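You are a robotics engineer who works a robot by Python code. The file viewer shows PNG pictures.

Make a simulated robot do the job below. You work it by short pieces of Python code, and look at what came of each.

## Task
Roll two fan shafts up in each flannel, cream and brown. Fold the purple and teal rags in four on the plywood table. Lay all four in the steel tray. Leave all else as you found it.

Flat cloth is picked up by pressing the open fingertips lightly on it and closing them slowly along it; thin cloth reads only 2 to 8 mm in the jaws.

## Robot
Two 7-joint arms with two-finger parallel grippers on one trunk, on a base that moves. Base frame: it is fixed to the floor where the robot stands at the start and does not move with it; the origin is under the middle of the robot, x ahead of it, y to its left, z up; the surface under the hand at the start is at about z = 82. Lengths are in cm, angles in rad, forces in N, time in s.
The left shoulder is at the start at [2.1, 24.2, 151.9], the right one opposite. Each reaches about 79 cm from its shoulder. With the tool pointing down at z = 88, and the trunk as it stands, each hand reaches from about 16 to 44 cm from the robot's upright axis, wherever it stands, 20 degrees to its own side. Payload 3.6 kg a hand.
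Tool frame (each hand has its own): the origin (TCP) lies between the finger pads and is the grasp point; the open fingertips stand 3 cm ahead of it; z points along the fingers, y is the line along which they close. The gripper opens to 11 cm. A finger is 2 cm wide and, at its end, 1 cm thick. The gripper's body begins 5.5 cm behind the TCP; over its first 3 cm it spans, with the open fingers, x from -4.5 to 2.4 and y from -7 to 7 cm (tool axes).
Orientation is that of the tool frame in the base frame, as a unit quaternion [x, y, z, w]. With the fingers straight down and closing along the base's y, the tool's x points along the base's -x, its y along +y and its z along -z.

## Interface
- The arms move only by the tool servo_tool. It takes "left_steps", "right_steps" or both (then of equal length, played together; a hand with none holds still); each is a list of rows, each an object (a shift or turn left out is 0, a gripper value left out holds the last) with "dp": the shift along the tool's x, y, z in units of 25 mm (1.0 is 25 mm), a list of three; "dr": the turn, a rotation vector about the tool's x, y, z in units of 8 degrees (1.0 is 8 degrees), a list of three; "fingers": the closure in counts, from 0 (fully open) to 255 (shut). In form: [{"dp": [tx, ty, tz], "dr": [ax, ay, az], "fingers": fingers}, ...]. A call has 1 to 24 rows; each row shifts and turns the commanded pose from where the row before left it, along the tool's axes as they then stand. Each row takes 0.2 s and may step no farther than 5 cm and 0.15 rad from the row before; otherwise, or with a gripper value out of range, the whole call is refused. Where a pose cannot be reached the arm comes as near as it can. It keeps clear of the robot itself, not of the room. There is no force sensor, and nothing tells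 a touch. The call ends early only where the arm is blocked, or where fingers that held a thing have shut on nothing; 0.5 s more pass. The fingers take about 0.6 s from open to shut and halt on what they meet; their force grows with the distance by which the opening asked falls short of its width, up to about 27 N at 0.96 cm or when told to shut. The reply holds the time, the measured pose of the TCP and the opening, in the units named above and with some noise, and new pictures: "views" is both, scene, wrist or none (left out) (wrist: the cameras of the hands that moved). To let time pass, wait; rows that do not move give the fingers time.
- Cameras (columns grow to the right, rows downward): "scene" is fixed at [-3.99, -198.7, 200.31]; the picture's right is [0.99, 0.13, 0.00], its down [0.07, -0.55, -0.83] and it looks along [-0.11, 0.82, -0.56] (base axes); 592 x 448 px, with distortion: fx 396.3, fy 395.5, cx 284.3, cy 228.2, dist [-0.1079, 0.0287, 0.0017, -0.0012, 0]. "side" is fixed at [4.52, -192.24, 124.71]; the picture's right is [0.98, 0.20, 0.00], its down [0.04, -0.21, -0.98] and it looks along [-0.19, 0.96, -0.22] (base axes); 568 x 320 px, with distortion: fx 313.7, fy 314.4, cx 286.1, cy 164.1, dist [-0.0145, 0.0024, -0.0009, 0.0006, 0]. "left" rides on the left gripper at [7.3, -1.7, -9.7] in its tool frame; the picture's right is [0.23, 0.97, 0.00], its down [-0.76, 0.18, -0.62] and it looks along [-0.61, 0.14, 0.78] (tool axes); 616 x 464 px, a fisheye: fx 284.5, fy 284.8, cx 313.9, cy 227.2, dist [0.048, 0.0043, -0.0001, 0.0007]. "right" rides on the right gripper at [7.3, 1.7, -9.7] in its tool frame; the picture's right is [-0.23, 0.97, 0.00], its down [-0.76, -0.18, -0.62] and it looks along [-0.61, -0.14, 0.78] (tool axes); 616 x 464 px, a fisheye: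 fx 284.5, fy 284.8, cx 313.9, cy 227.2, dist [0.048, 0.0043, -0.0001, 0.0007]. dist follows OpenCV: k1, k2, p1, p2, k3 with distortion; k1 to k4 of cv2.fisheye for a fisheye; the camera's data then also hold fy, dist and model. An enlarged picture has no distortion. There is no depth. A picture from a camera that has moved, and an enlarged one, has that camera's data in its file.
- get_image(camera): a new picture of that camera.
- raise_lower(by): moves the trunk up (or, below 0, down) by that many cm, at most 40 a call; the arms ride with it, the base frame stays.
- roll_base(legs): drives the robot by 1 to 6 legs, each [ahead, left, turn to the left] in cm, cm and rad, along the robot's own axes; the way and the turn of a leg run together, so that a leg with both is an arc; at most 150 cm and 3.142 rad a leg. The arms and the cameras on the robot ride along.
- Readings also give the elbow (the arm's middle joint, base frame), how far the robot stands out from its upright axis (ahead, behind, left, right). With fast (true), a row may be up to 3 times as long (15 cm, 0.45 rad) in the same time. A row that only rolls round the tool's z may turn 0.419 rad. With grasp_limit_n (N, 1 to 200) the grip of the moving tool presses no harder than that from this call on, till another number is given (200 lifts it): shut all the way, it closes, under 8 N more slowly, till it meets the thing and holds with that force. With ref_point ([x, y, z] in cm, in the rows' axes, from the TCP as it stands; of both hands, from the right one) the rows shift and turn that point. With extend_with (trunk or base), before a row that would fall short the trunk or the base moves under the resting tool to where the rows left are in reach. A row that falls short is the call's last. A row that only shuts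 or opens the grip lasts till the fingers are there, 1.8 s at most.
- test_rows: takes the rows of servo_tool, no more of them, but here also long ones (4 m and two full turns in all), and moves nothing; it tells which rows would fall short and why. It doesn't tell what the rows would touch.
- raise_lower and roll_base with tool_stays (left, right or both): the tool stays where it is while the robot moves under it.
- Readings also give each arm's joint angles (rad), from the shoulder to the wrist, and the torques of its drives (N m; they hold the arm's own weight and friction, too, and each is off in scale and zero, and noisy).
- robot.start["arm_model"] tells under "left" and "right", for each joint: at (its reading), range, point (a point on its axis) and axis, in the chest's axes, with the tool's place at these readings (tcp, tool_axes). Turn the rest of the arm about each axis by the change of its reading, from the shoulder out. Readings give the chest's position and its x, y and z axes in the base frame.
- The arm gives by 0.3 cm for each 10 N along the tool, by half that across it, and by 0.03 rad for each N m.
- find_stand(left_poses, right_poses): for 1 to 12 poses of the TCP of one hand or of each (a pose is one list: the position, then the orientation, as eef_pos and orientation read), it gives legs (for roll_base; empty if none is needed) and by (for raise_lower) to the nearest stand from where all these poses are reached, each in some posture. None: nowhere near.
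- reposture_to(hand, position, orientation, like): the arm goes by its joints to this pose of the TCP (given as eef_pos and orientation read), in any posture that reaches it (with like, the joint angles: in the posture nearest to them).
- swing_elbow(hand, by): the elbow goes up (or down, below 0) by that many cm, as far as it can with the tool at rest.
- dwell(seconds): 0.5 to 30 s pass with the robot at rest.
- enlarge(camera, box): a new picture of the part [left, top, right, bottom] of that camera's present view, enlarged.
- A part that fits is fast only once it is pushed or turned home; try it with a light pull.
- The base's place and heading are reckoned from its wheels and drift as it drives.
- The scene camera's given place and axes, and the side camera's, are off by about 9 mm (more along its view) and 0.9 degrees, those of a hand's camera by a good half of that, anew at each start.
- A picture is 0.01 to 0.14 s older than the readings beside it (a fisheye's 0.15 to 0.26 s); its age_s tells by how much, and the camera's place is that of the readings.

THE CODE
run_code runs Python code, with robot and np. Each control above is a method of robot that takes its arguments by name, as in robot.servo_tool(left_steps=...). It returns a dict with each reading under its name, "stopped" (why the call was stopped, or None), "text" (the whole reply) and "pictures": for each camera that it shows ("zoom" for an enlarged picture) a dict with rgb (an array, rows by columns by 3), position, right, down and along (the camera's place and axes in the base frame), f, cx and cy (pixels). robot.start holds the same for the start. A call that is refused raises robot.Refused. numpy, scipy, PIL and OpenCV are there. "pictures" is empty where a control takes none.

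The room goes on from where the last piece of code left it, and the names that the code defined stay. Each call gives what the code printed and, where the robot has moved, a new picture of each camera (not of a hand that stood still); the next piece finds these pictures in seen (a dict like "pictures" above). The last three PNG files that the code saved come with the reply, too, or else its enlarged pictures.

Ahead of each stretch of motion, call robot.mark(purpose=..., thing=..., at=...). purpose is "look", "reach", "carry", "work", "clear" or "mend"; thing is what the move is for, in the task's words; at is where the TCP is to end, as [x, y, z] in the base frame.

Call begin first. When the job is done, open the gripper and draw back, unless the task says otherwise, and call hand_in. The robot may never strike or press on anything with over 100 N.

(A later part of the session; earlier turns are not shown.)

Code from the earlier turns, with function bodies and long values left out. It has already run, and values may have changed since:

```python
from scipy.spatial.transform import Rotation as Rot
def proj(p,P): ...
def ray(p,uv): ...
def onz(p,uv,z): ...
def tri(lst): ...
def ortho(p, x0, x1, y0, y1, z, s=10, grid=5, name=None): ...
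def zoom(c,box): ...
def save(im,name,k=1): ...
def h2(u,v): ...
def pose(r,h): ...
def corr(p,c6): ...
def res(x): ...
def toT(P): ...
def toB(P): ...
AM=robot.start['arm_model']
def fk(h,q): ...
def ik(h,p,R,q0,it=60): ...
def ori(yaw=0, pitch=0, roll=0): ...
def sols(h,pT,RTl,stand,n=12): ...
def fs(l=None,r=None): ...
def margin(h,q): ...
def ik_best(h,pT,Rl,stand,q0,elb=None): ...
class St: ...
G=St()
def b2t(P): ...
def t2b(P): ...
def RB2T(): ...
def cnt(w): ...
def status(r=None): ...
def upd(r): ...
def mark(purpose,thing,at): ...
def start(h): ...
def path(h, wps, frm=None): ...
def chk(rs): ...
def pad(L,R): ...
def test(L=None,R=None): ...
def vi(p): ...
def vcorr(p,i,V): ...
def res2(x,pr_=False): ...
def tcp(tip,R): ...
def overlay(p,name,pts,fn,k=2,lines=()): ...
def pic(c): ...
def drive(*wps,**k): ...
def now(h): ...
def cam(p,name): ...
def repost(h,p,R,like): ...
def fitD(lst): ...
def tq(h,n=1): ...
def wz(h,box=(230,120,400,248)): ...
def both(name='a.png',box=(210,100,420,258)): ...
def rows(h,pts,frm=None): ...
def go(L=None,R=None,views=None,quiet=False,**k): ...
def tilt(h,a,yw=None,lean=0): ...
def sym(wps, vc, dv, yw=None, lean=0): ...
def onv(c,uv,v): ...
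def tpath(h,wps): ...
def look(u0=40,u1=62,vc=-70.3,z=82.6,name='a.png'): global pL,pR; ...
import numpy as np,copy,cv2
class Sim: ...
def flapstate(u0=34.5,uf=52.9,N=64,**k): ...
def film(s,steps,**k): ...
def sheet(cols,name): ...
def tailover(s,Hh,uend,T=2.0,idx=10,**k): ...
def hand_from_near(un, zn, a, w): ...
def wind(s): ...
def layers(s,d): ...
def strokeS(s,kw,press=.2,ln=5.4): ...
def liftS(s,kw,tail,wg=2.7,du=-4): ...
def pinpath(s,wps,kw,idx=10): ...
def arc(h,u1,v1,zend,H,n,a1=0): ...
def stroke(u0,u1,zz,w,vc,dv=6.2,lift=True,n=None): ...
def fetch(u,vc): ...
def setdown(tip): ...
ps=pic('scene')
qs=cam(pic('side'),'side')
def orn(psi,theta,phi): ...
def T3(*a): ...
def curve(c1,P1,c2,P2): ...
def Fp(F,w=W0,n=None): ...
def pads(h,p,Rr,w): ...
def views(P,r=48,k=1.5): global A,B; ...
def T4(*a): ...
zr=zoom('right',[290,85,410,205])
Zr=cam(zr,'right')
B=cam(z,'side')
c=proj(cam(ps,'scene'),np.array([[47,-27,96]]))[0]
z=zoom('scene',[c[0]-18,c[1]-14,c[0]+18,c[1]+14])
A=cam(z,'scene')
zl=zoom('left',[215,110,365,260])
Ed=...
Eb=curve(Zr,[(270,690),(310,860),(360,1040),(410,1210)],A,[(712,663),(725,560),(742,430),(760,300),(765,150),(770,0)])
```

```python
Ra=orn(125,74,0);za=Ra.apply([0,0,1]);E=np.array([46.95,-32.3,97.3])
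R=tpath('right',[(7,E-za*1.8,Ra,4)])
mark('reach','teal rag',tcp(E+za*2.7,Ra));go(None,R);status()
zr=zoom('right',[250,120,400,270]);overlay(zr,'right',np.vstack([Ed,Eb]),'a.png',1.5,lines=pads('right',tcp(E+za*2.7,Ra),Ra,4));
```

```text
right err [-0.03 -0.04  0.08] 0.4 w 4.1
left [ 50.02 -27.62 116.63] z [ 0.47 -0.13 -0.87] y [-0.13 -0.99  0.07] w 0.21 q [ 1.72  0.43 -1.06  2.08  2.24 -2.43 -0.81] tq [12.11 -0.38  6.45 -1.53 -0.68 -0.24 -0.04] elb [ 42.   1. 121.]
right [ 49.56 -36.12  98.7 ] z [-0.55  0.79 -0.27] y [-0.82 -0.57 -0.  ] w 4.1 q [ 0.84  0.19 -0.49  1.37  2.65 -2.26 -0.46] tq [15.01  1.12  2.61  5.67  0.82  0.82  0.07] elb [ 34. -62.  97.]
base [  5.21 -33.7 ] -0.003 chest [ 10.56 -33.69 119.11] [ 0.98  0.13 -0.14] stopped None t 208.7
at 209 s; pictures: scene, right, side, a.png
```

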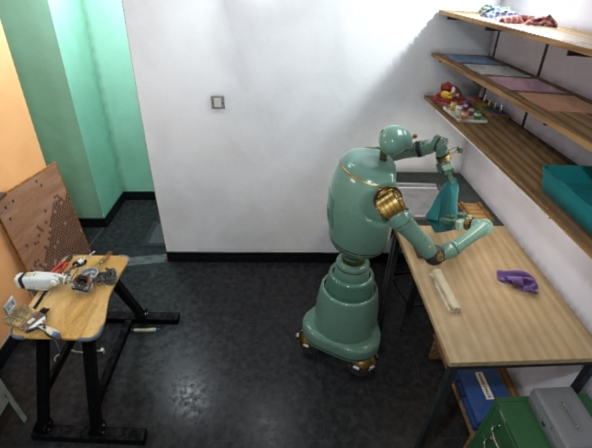

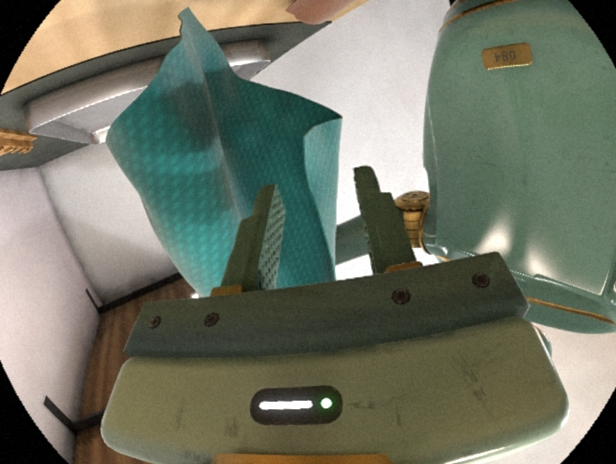

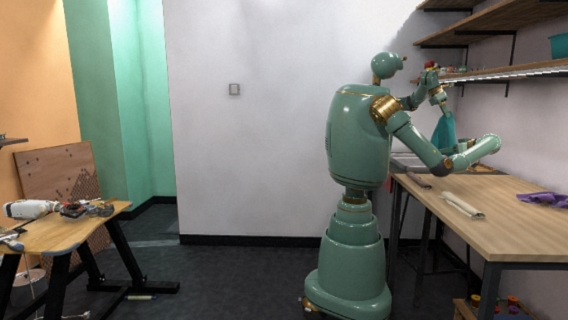

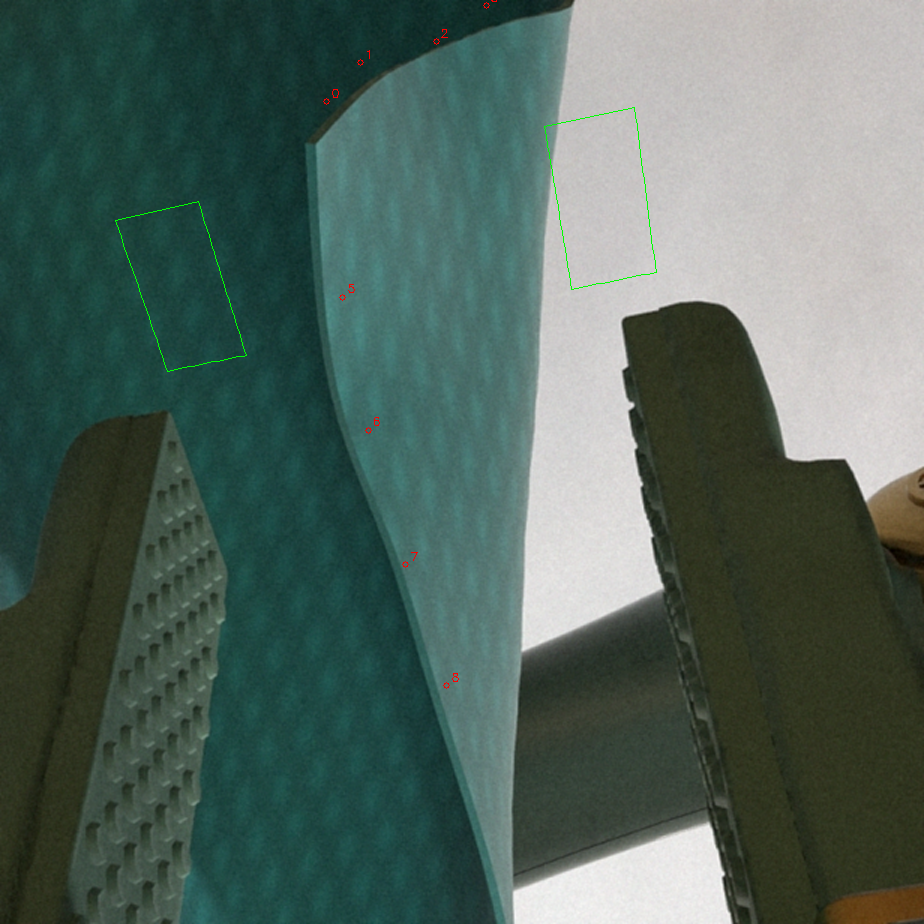

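```python
E=np.array([47.1,-32.25,97.3])
R=tpath('right',[(3,E+za*2.8,Ra,2.6),(1,None,Ra,0)])
mark('reach','teal rag',R[-1][0]);go(None,R)
zr=zoom('right',[240,100,400,260]);save(zr,'c.png',1.5)
views([50,-28,102],36,2)
```

```text
right err [-0.05  0.03  0.04] 0.1 w 0.2
at 212 s; pictures: scene, right, side, c.png, a.png, b.png
```

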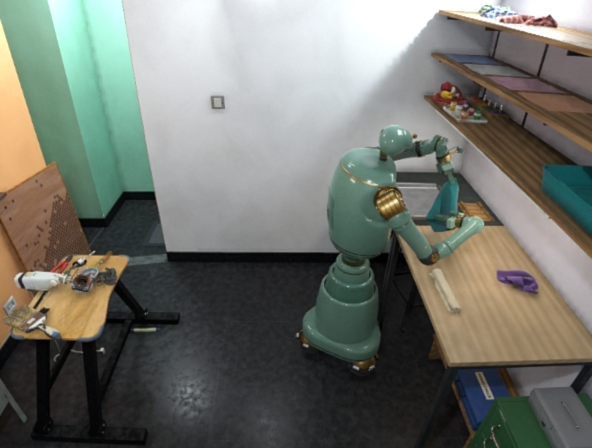

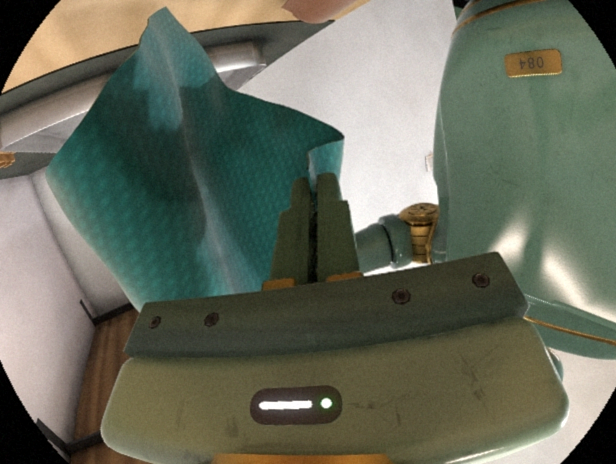

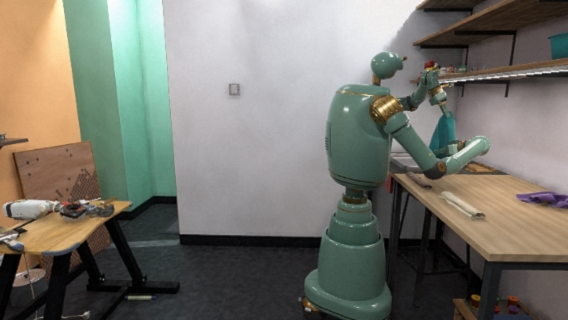

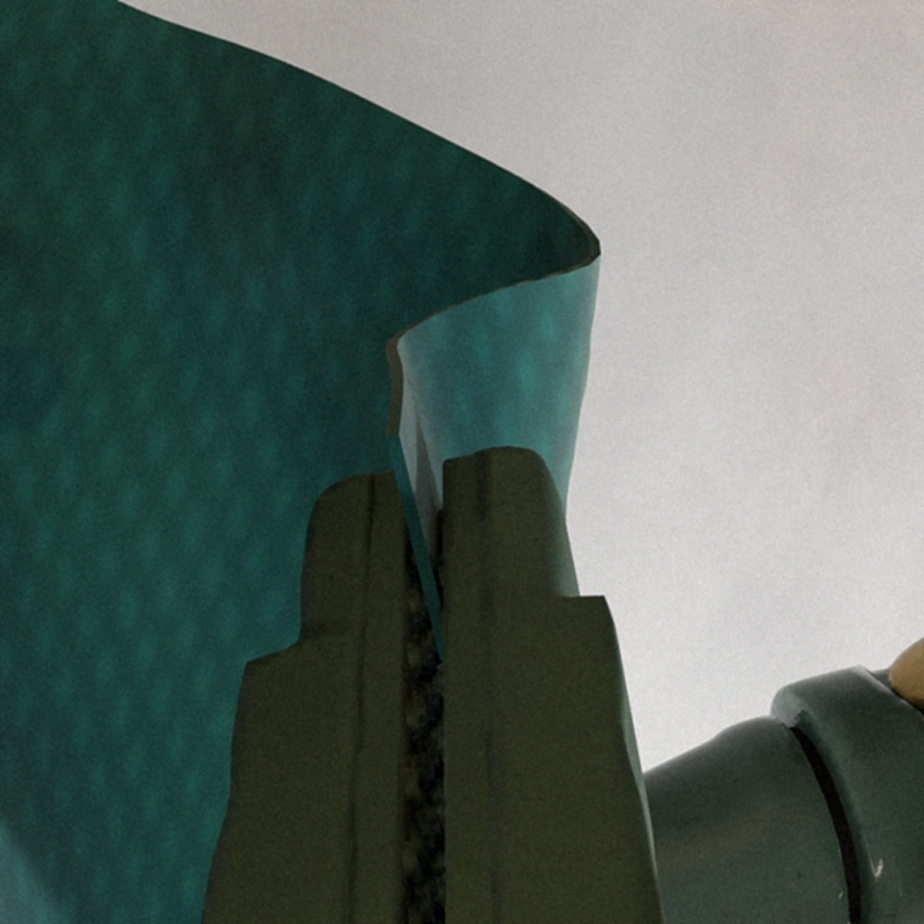

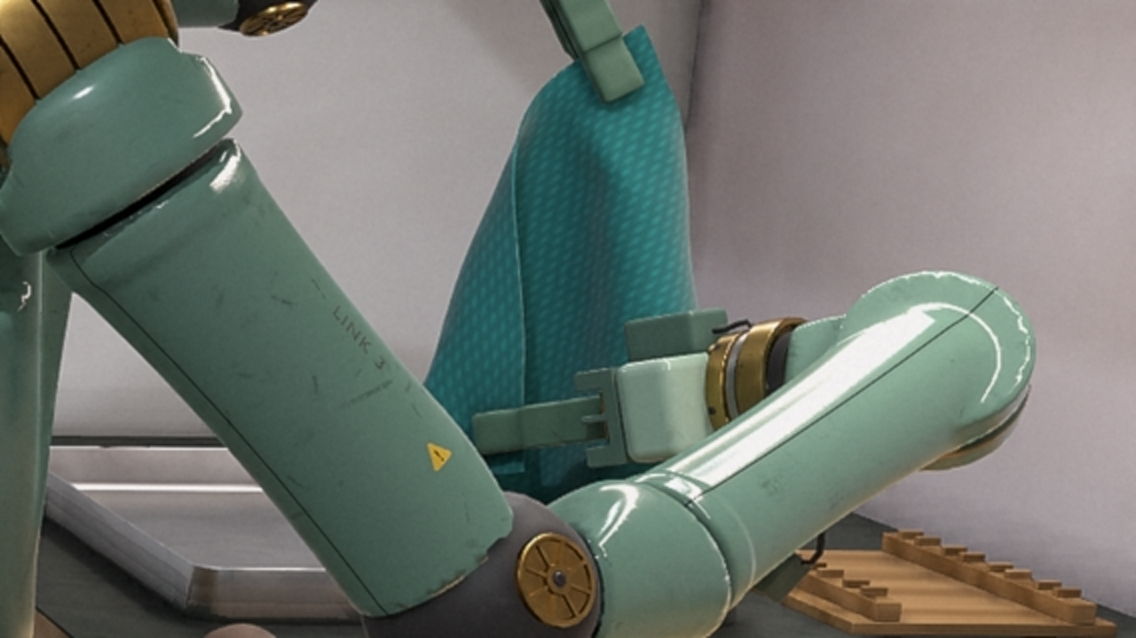

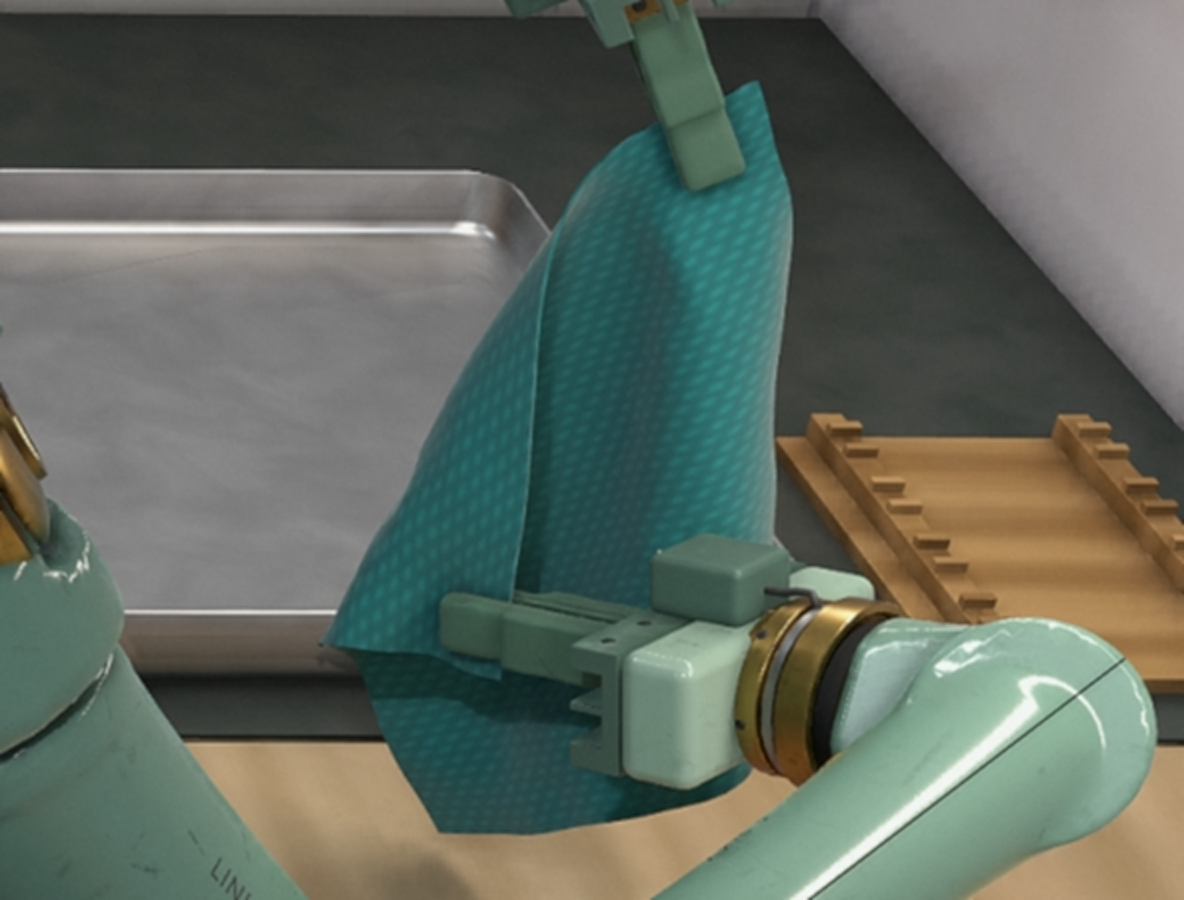

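```python
DEP={'left':2.1,'right':2.8}
def epath(h,wps):
    # waypoints for the point where the cloth's edge crosses the pad
    d=3-DEP[h];p0,R0=start(h);P=path(h,wps,frm=(p0+R0.apply([0,0,d]),R0))
    return [(p-R.apply([0,0,d]),R,w) for p,R,w in P]
def edist(L,R): return np.round([np.linalg.norm(a[0]+a[1].apply([0,0,3-DEP['left']])-b[0]-b[1].apply([0,0,3-DEP['right']])) for a,b in zip(L,R)],1)
RL0=tilt('left',10,0,2);RR0=tilt('right',10,0,-10)
L=epath('left',[(7,(50,-25.3,115),orn(-8,20,-131),None),(7,(49.5,-23.3,112.5),RL0,None)])
R=epath('right',[(7,(48,-39.3,103.5),orn(108,33,0),None),(7,(49.5,-43.3,112.5),RR0,None)])
print(edist(L,R));test(L,R)
```

```text
[19.1 18.8 18.6 18.4 18.3 18.2 18.2 18.2 18.3 18.4 18.7 19.  19.4 20. ]
left 14 (np.float64(0.54), np.float64(0.124)) right 14 (np.float64(1.52), np.float64(0.122)) every row is in reach
at 212 s; pictures: scene, side
```

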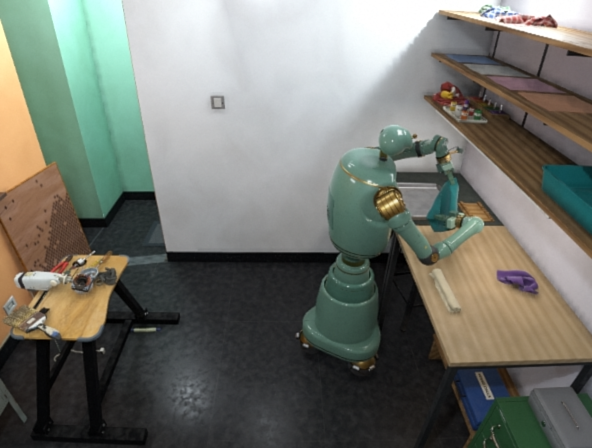

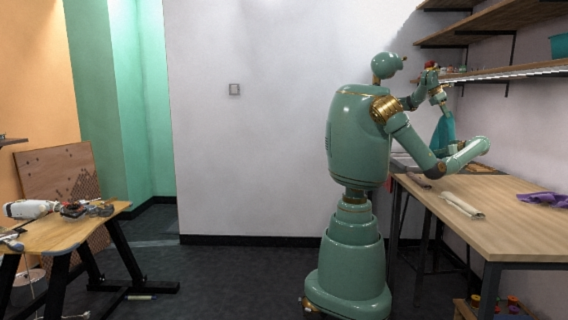

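```python
mark('work','teal rag',R[-1][0]);go(L,R);status()
views([50,-33,100],40,2)
pR=pic('right');pL=pic('left');save(np.hstack([pL['rgb'],pR['rgb']]),'c.png')
```

```text
left err [-0.09  0.03  0.  ] 0.4 w 0.21
right err [-0.08  0.04  0.03] 0.3 w 0.2
left [ 49.25 -23.24 113.39] z [ 0.18 -0.04 -0.98] y [ 0.98 -0.    0.18] w 0.21 q [ 2.01  0.59 -1.48  1.97  2.4  -2.01  0.48] tq [12.73 -1.6   6.58 -2.11 -0.3  -0.07  0.  ] elb [ 39.   6. 127.]
right [ 49.39 -43.23 112.72] z [ 0.17 -0.18 -0.97] y [-0.98  0.   -0.18] w 0.2 q [ 1.97  0.42 -1.46  1.88  2.55 -2.37  0.78] tq [13.87  1.4   6.55 -0.64 -0.3  -0.08  0.06] elb [ 41. -68. 127.]
base [  5.21 -33.7 ] -0.003 chest [ 10.48 -33.69 119.31] [ 0.98  0.13 -0.14] stopped None t 216.1
at 217 s; pictures: scene, right, left, side, a.png, b.png, c.png
```

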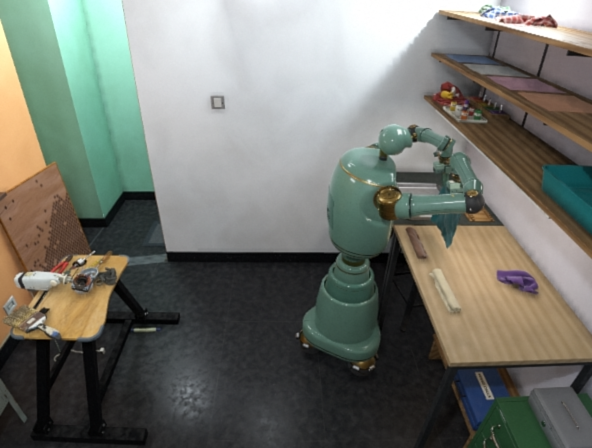

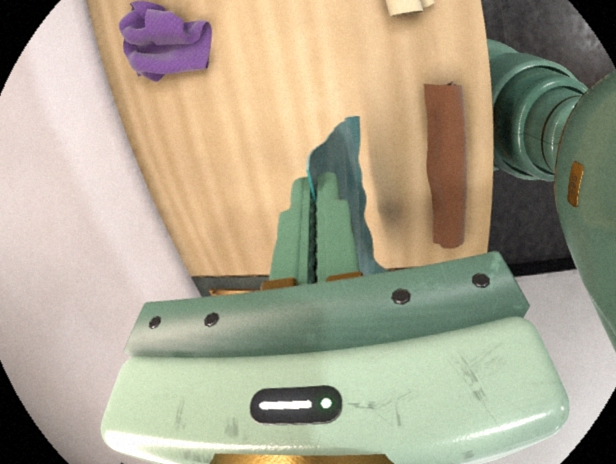

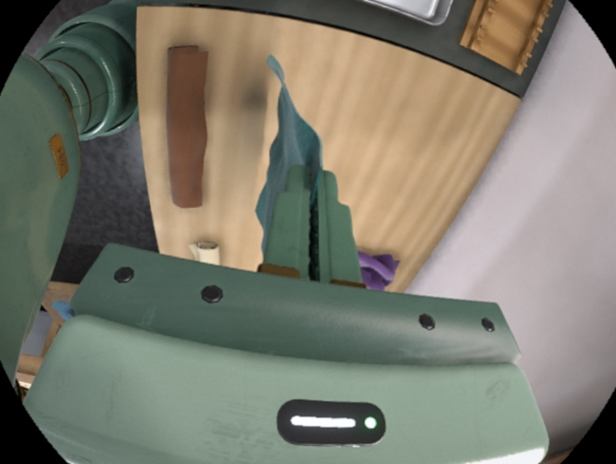

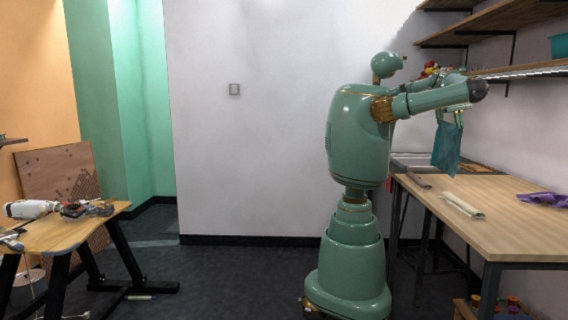

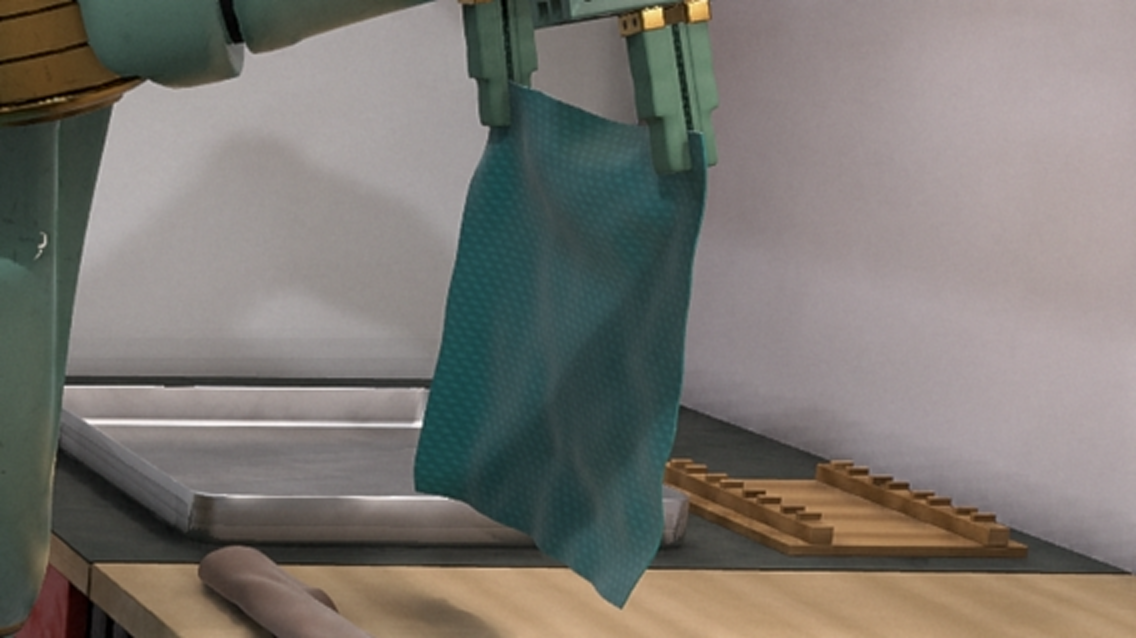

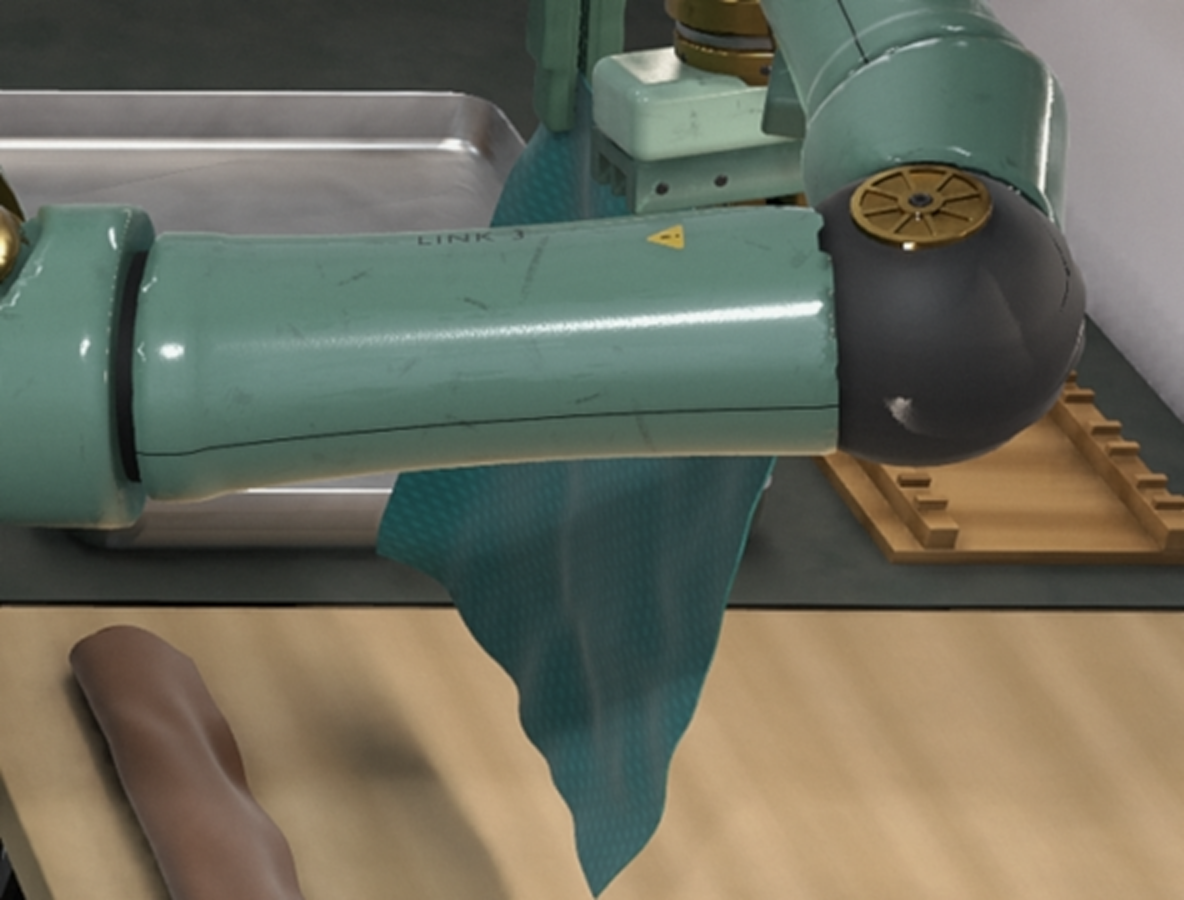

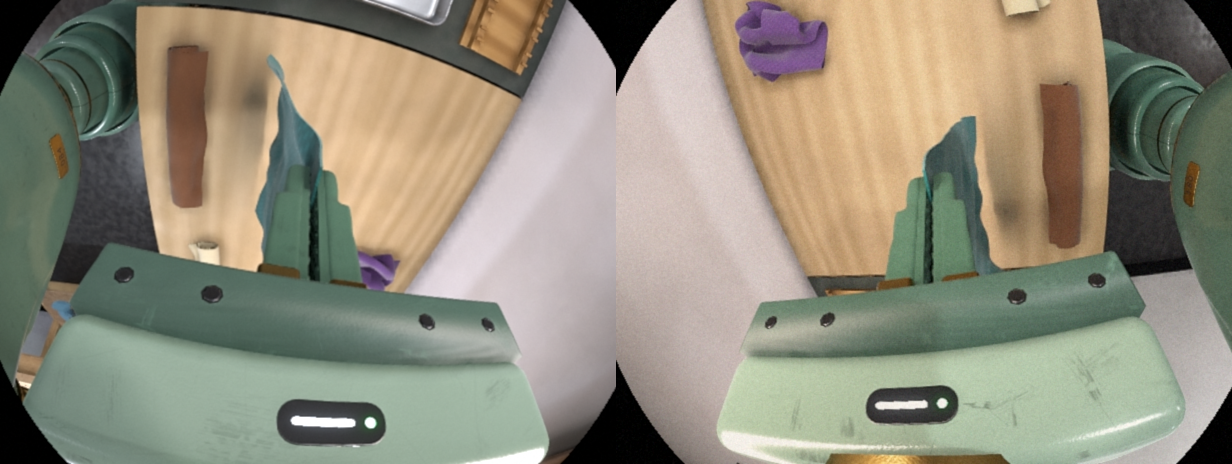

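```python
print('c',T3((A,(377,552)),(B,(415,490))),T4((A,h2(377,552)),(B,h2(415,490)),(cam(pL,'left'),(270,54))))
print('d',T3((A,(596,897)),(B,(623,608))),T4((A,h2(596,897)),(B,h2(623,608)),(cam(pR,'right'),(358,117))))
PUR=[cam(zoom('right',[110,0,225,95]),'right')];save(PUR[0],'c.png',2)
c=proj(qs,np.array([[49.5,-33,111]]))[0];z=zoom('side',[c[0]-22,c[1]-10,c[0]+22,c[1]+15]);overlay(z,'side',list(np.linspace([49.5,-23.3,112.5],[49.5,-43.3,112.5],6)),'a.png',2)
save(np.hstack([zoom('left',[240,40,360,240])['rgb'],zoom('right',[270,100,400,280])['rgb']]),'b.png')
```

```text
c (array([ 47.7, -20.7,  87.7]), [0.01, 0.01]) (array([ 47.85, -20.55,  87.64]), [0.1, 0.08, 0.16])
d (array([ 49.2 , -44.48,  86.59]), [0.01, 0.01]) (array([ 49.25, -44.29,  86.51]), [0.07, 0.05, 0.09])
at 217 s; pictures: c.png, a.png, b.png
```

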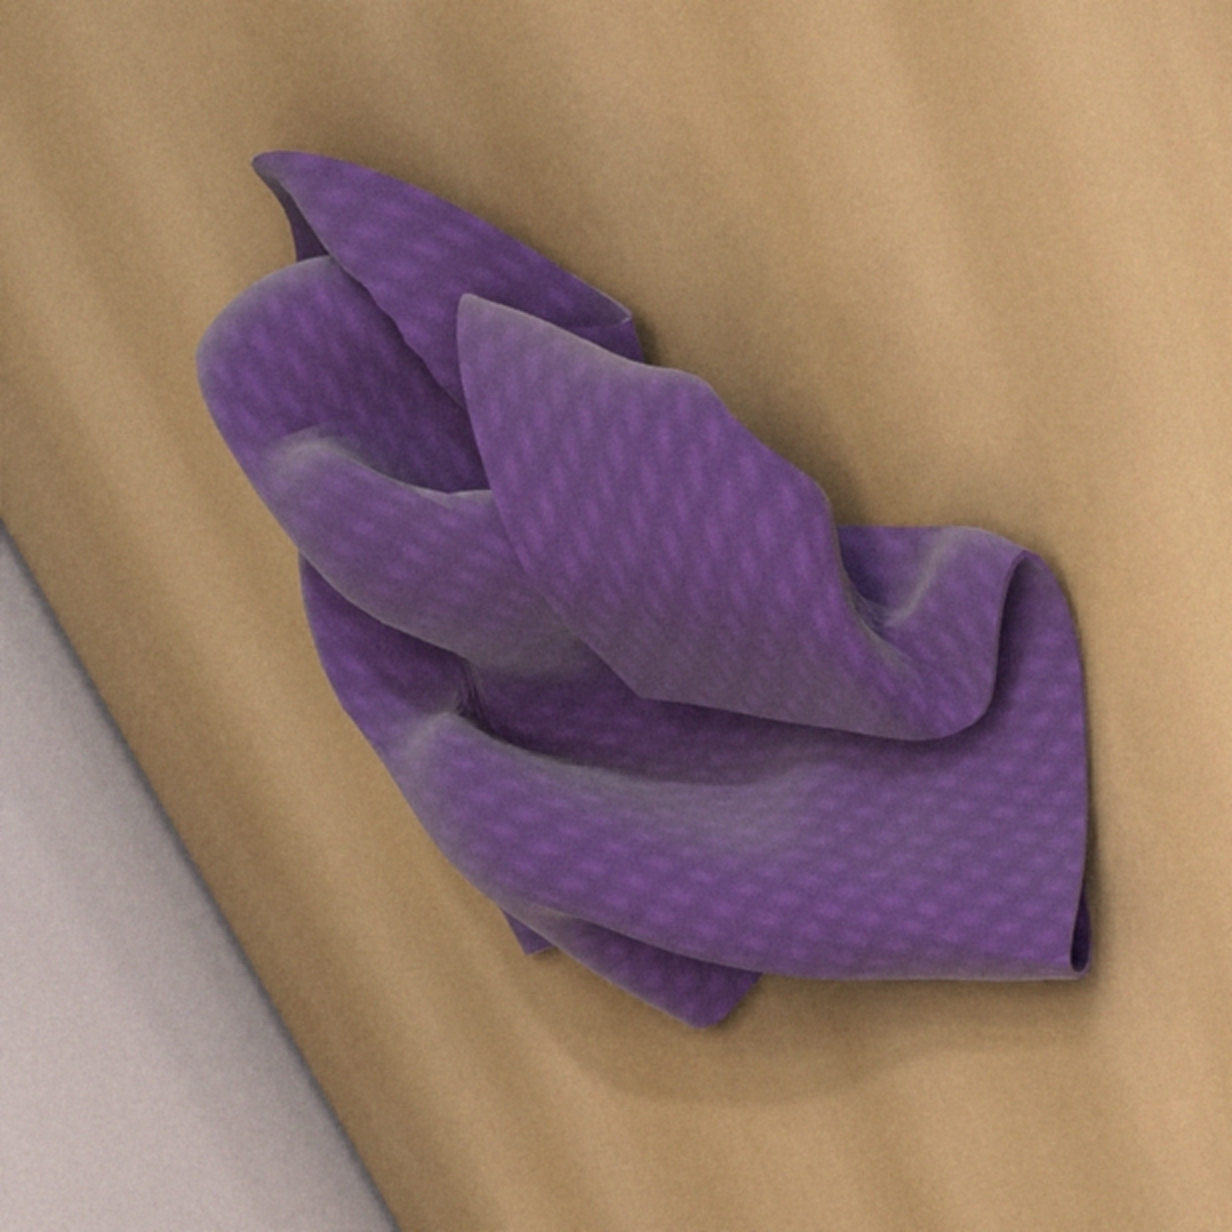

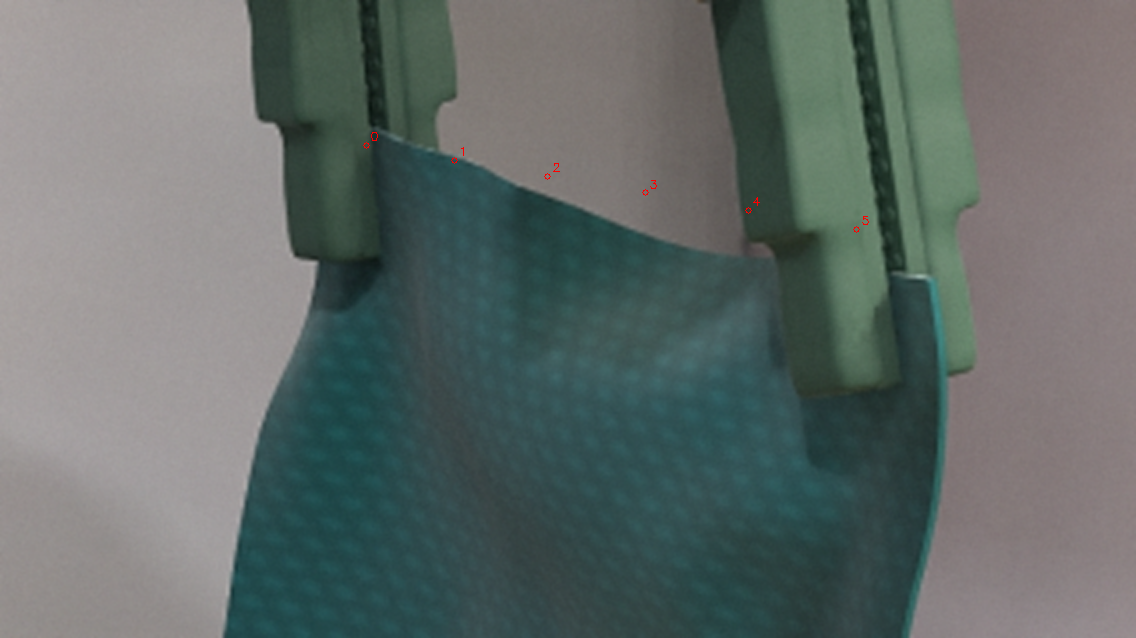

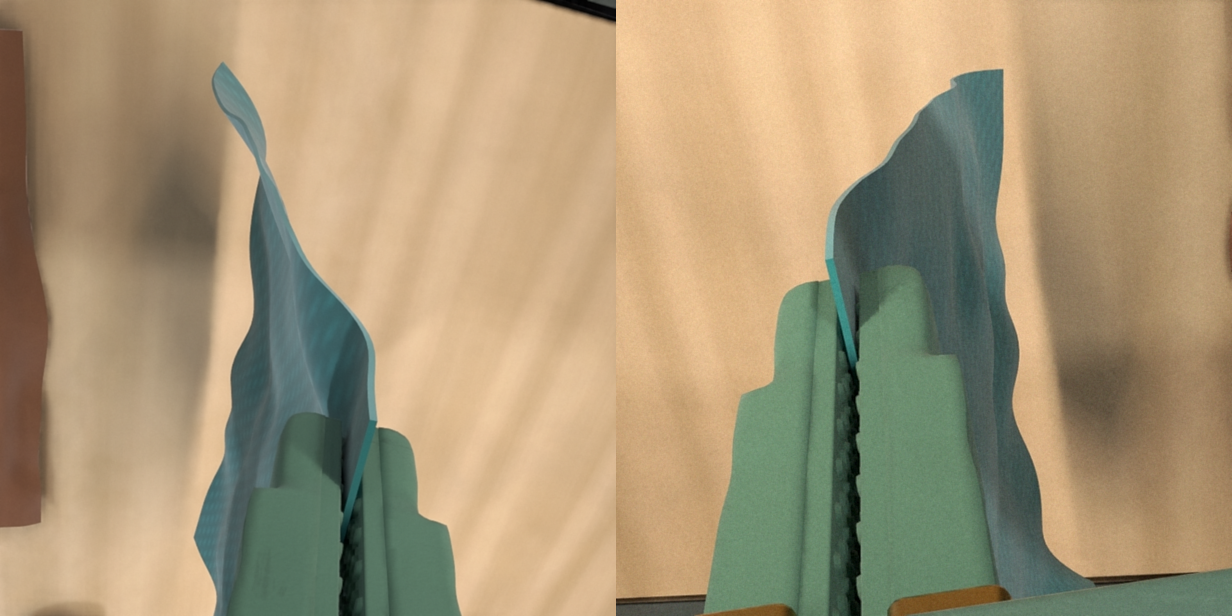

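```python
q=np.array(G.r['right_joint_angles']) if 'right_joint_angles' in G.r else None
print([k for k in G.r.keys()])
P,Rm,pts,axs=fk('right',np.array(AM['right']['at']))
print(np.round((pts-P)@Rm,1))
```

```text
['stopped', 'text', 'time_s', 'left_eef_pos', 'left_orientation', 'left_grip_width', 'left_joint angles', 'left_joint torques', 'left_elbow', 'right_eef_pos', 'right_orientation', 'right_grip_width', 'right_joint angles', 'right_joint torques', 'right_elbow', "left joints allow a turn about the tool's z of", "right joints allow a turn about the tool's z of", 'trunk travel left (down, up)', 'robot x, y, heading', 'stands out', 'chest position', 'chest axes', 'pictures']
[[ 34.4   1.5 -43.4]
 [ 34.4  -5.3 -43.4]
 [ 26.9 -10.7 -42. ]
 [  8.3 -21.2 -36.8]
 [  3.9 -15.3 -30.6]
 [ -0.   -0.  -19. ]
 [ -0.    0.  -13.5]]
at 217 s; pictures: none, as the robot has not moved
```

```python
DEP={'left':2.3,'right':2.0};LEAN={'left':3,'right':-8}
def esym(wps,vc,dv,yw=0):
    out=[]
    for h,s in(('left',1),('right',-1)):
        off=Rot.from_euler('z',yw,degrees=True).apply([0,s*dv,0])
        out.append(epath(h,[(n,np.array([u,vc,z])+off,tilt(h,a,yw,LEAN[h]),w) for n,u,z,a,w in wps]))
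    return out
L,R=esym([(3,51,107.8,8,None),(3,55.5,104.3,5,None),(3,61,100.2,3,None),(3,65.5,96.3,5,None)],-33.3,10.05)
print(edist(L,R))
t=robot.test_rows(left_steps=rows('left',L),right_steps=rows('right',R))['text'];print(t)
if 'every row' in t:
    mark('work','teal rag',R[-1][0]);go(L,R);status();views([58,-33,88],30,2)
    pR=pic('right');pL=pic('left')
    save(np.hstack([ortho(cam(pL,'left'),42,72,-50,-16,82.1,s=18,grid=2),ortho(cam(pR,'right'),42,72,-50,-16,82.1,s=18,grid=2)]),'c.png')
```

```text
[20.1 20.1 20.1 20.1 20.1 20.1 20.1 20.1 20.1 20.1 20.1 20.1]
every row is in reach
left err [-0.1   0.01 -0.02] 0.2 w 0.21
right err [-0.14 -0.02 -0.02] 0.1 w 0.2
left [ 65.34 -23.2   96.98] z [ 0.09 -0.05 -0.99] y [ 1.   -0.    0.09] w 0.21 q [ 1.57  0.34 -1.41  1.22  1.96 -1.85 -0.13] tq [16.34 -0.32  6.22  0.57 -0.24  0.12  0.07] elb [ 43.  -2. 115.]
right [ 65.28 -43.23  97.27] z [ 0.09 -0.14 -0.99] y [-1.    0.   -0.09] w 0.2 q [ 1.47  0.17 -1.19  1.12  1.85 -2.26  0.08] tq [18.01  1.17  5.35  2.74 -0.22  0.04  0.09] elb [ 43. -60. 112.]
base [  5.21 -33.7 ] -0.003 chest [ 10.55 -33.7  119.11] [ 0.98  0.13 -0.14] stopped None t 220.5
at 221 s; pictures: scene, right, left, side, a.png, b.png, c.png
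```

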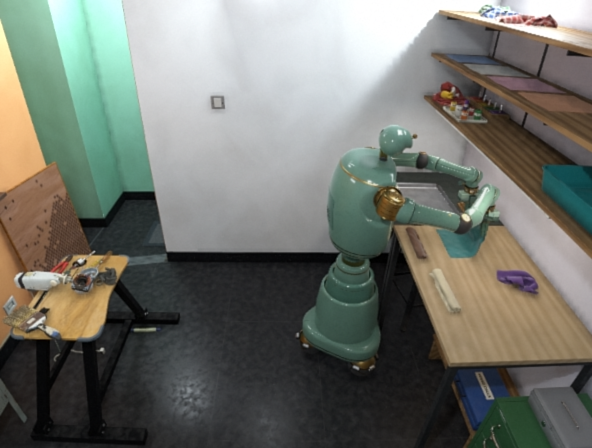

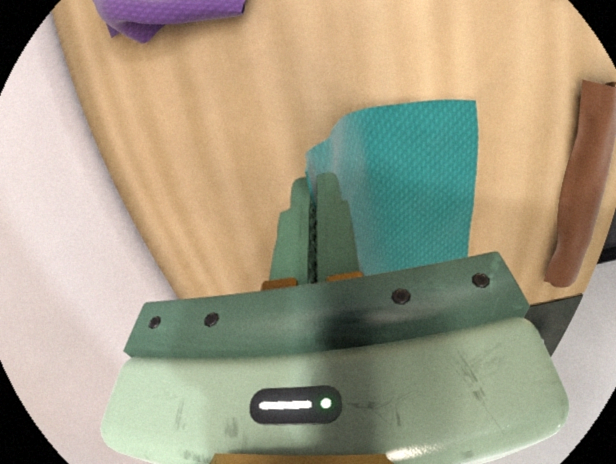

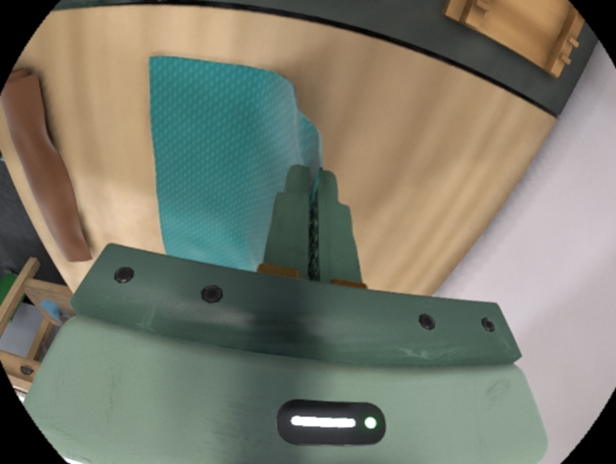

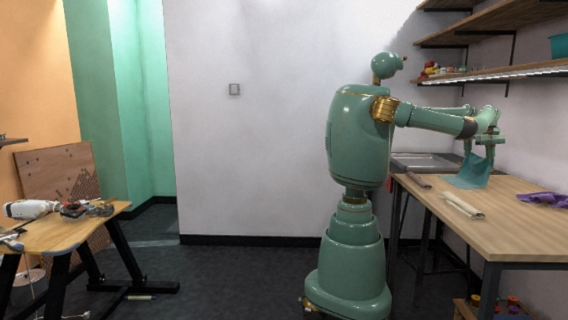

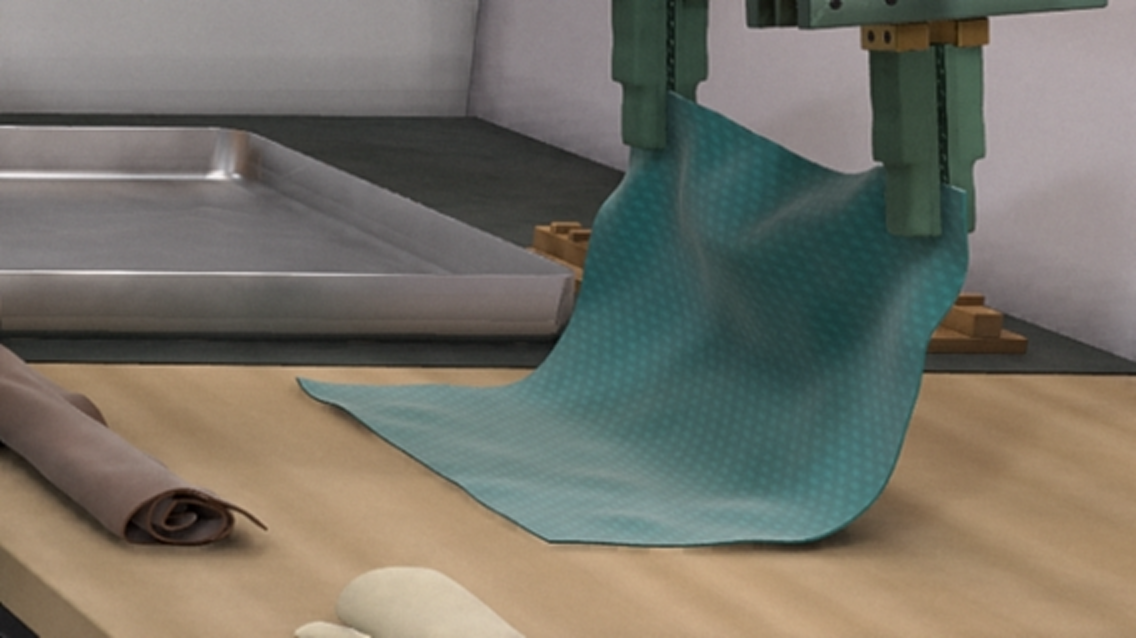

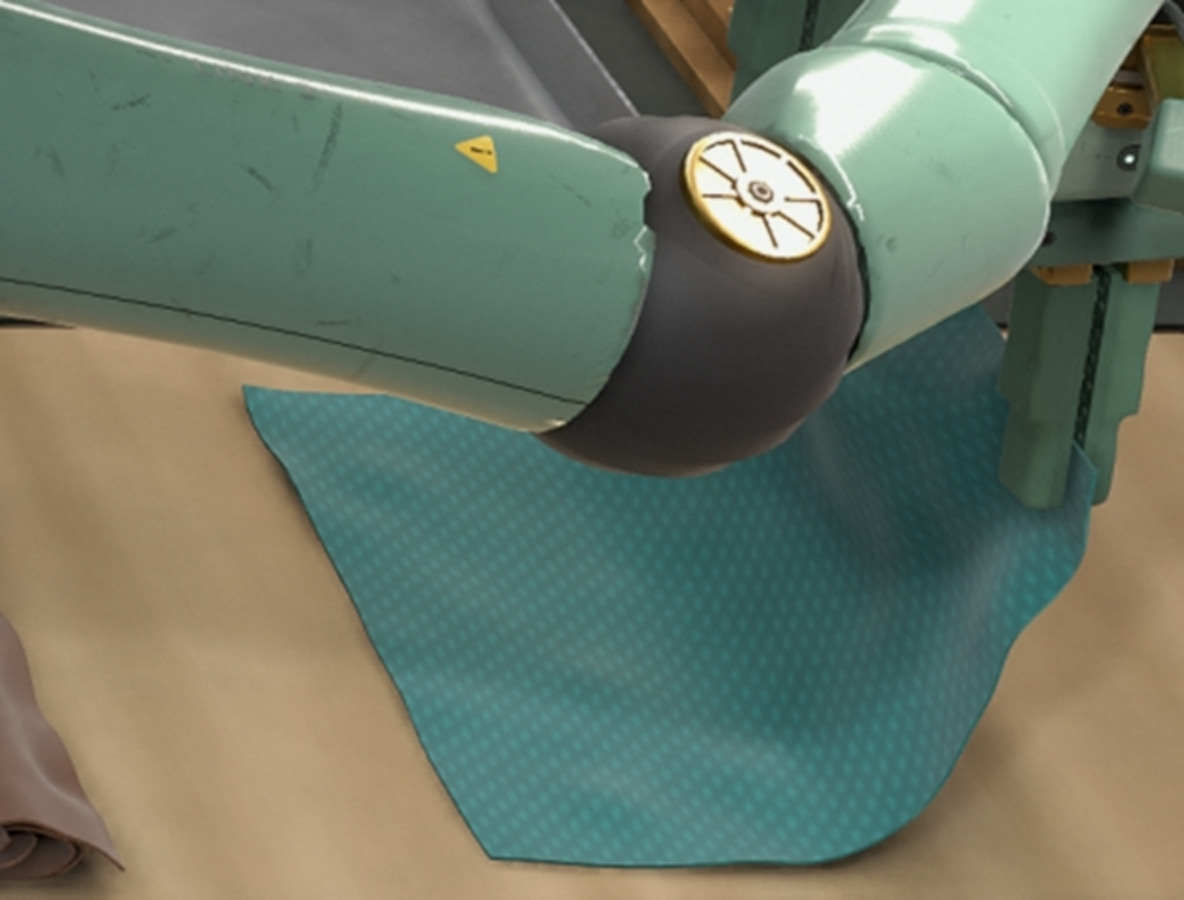

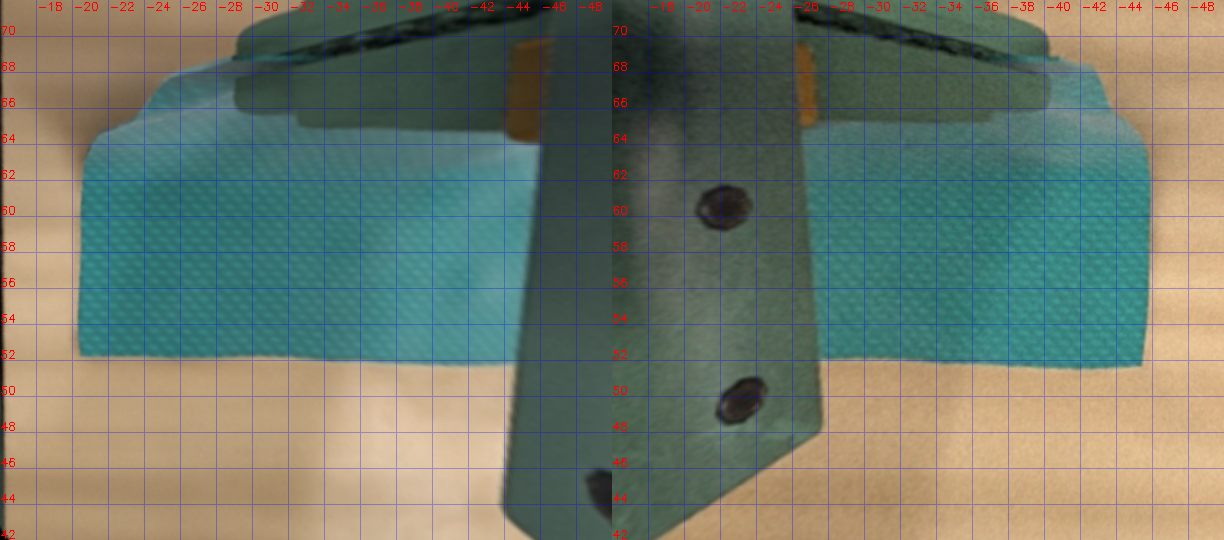

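```python
L,R=esym([(3,61.5,95,16,None),(3,56.5,90.5,32,None),(3,53.0,85.1,44,None)],-33.0,10.25,-1.4)
print(edist(L,R))
t=robot.test_rows(left_steps=rows('left',L),right_steps=rows('right',R))['text'];print(t)
def two(u0,u1,v0,v1,z,s=18,name='c.png'):
    global pR,pL
    pR=pic('right');pL=pic('left')
    save(np.hstack([ortho(cam(pL,'left'),u0,u1,v0,v1,z,s=s,grid=2),ortho(cam(pR,'right'),u0,u1,v0,v1,z,s=s,grid=2)]),name)
if 'every row' in t:
    mark('work','teal rag',R[-1][0]);go(L,R);status();views([57,-35,86],26,2);two(44,70,-50,-16,82.1)
```

```text
[20.3 20.4 20.5 20.5 20.5 20.5 20.5 20.5 20.5]
every row is in reach
left err [-0.11 -0.03 -0.04] 0.1 w 0.21
right err [-0.04  0.07  0.01] 0.4 w 0.2
left [ 52.65 -22.74  85.56] z [ 0.69 -0.07 -0.72] y [ 0.72 -0.02  0.69] w 0.21 q [ 1.14  0.65 -1.63  2.09  0.68 -1.63  0.49] tq [10.93  0.25  5.93  2.16 -0.91 -0.25  0.  ] elb [ 35.   7. 104.]
right [ 52.02 -43.02  85.82] z [ 0.68 -0.16 -0.72] y [-0.72  0.02 -0.69] w 0.2 q [ 1.09  0.45 -1.56  2.    0.92 -2.13  0.74] tq [12.32  0.7   5.8   3.91 -0.61 -0.36 -0.03] elb [ 36. -69. 102.]
base [  5.21 -33.7 ] -0.003 chest [ 10.57 -33.7  119.11] [ 0.98  0.13 -0.14] stopped None t 223.1
at 223 s; pictures: scene, right, left, side, a.png, b.png, c.png
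```

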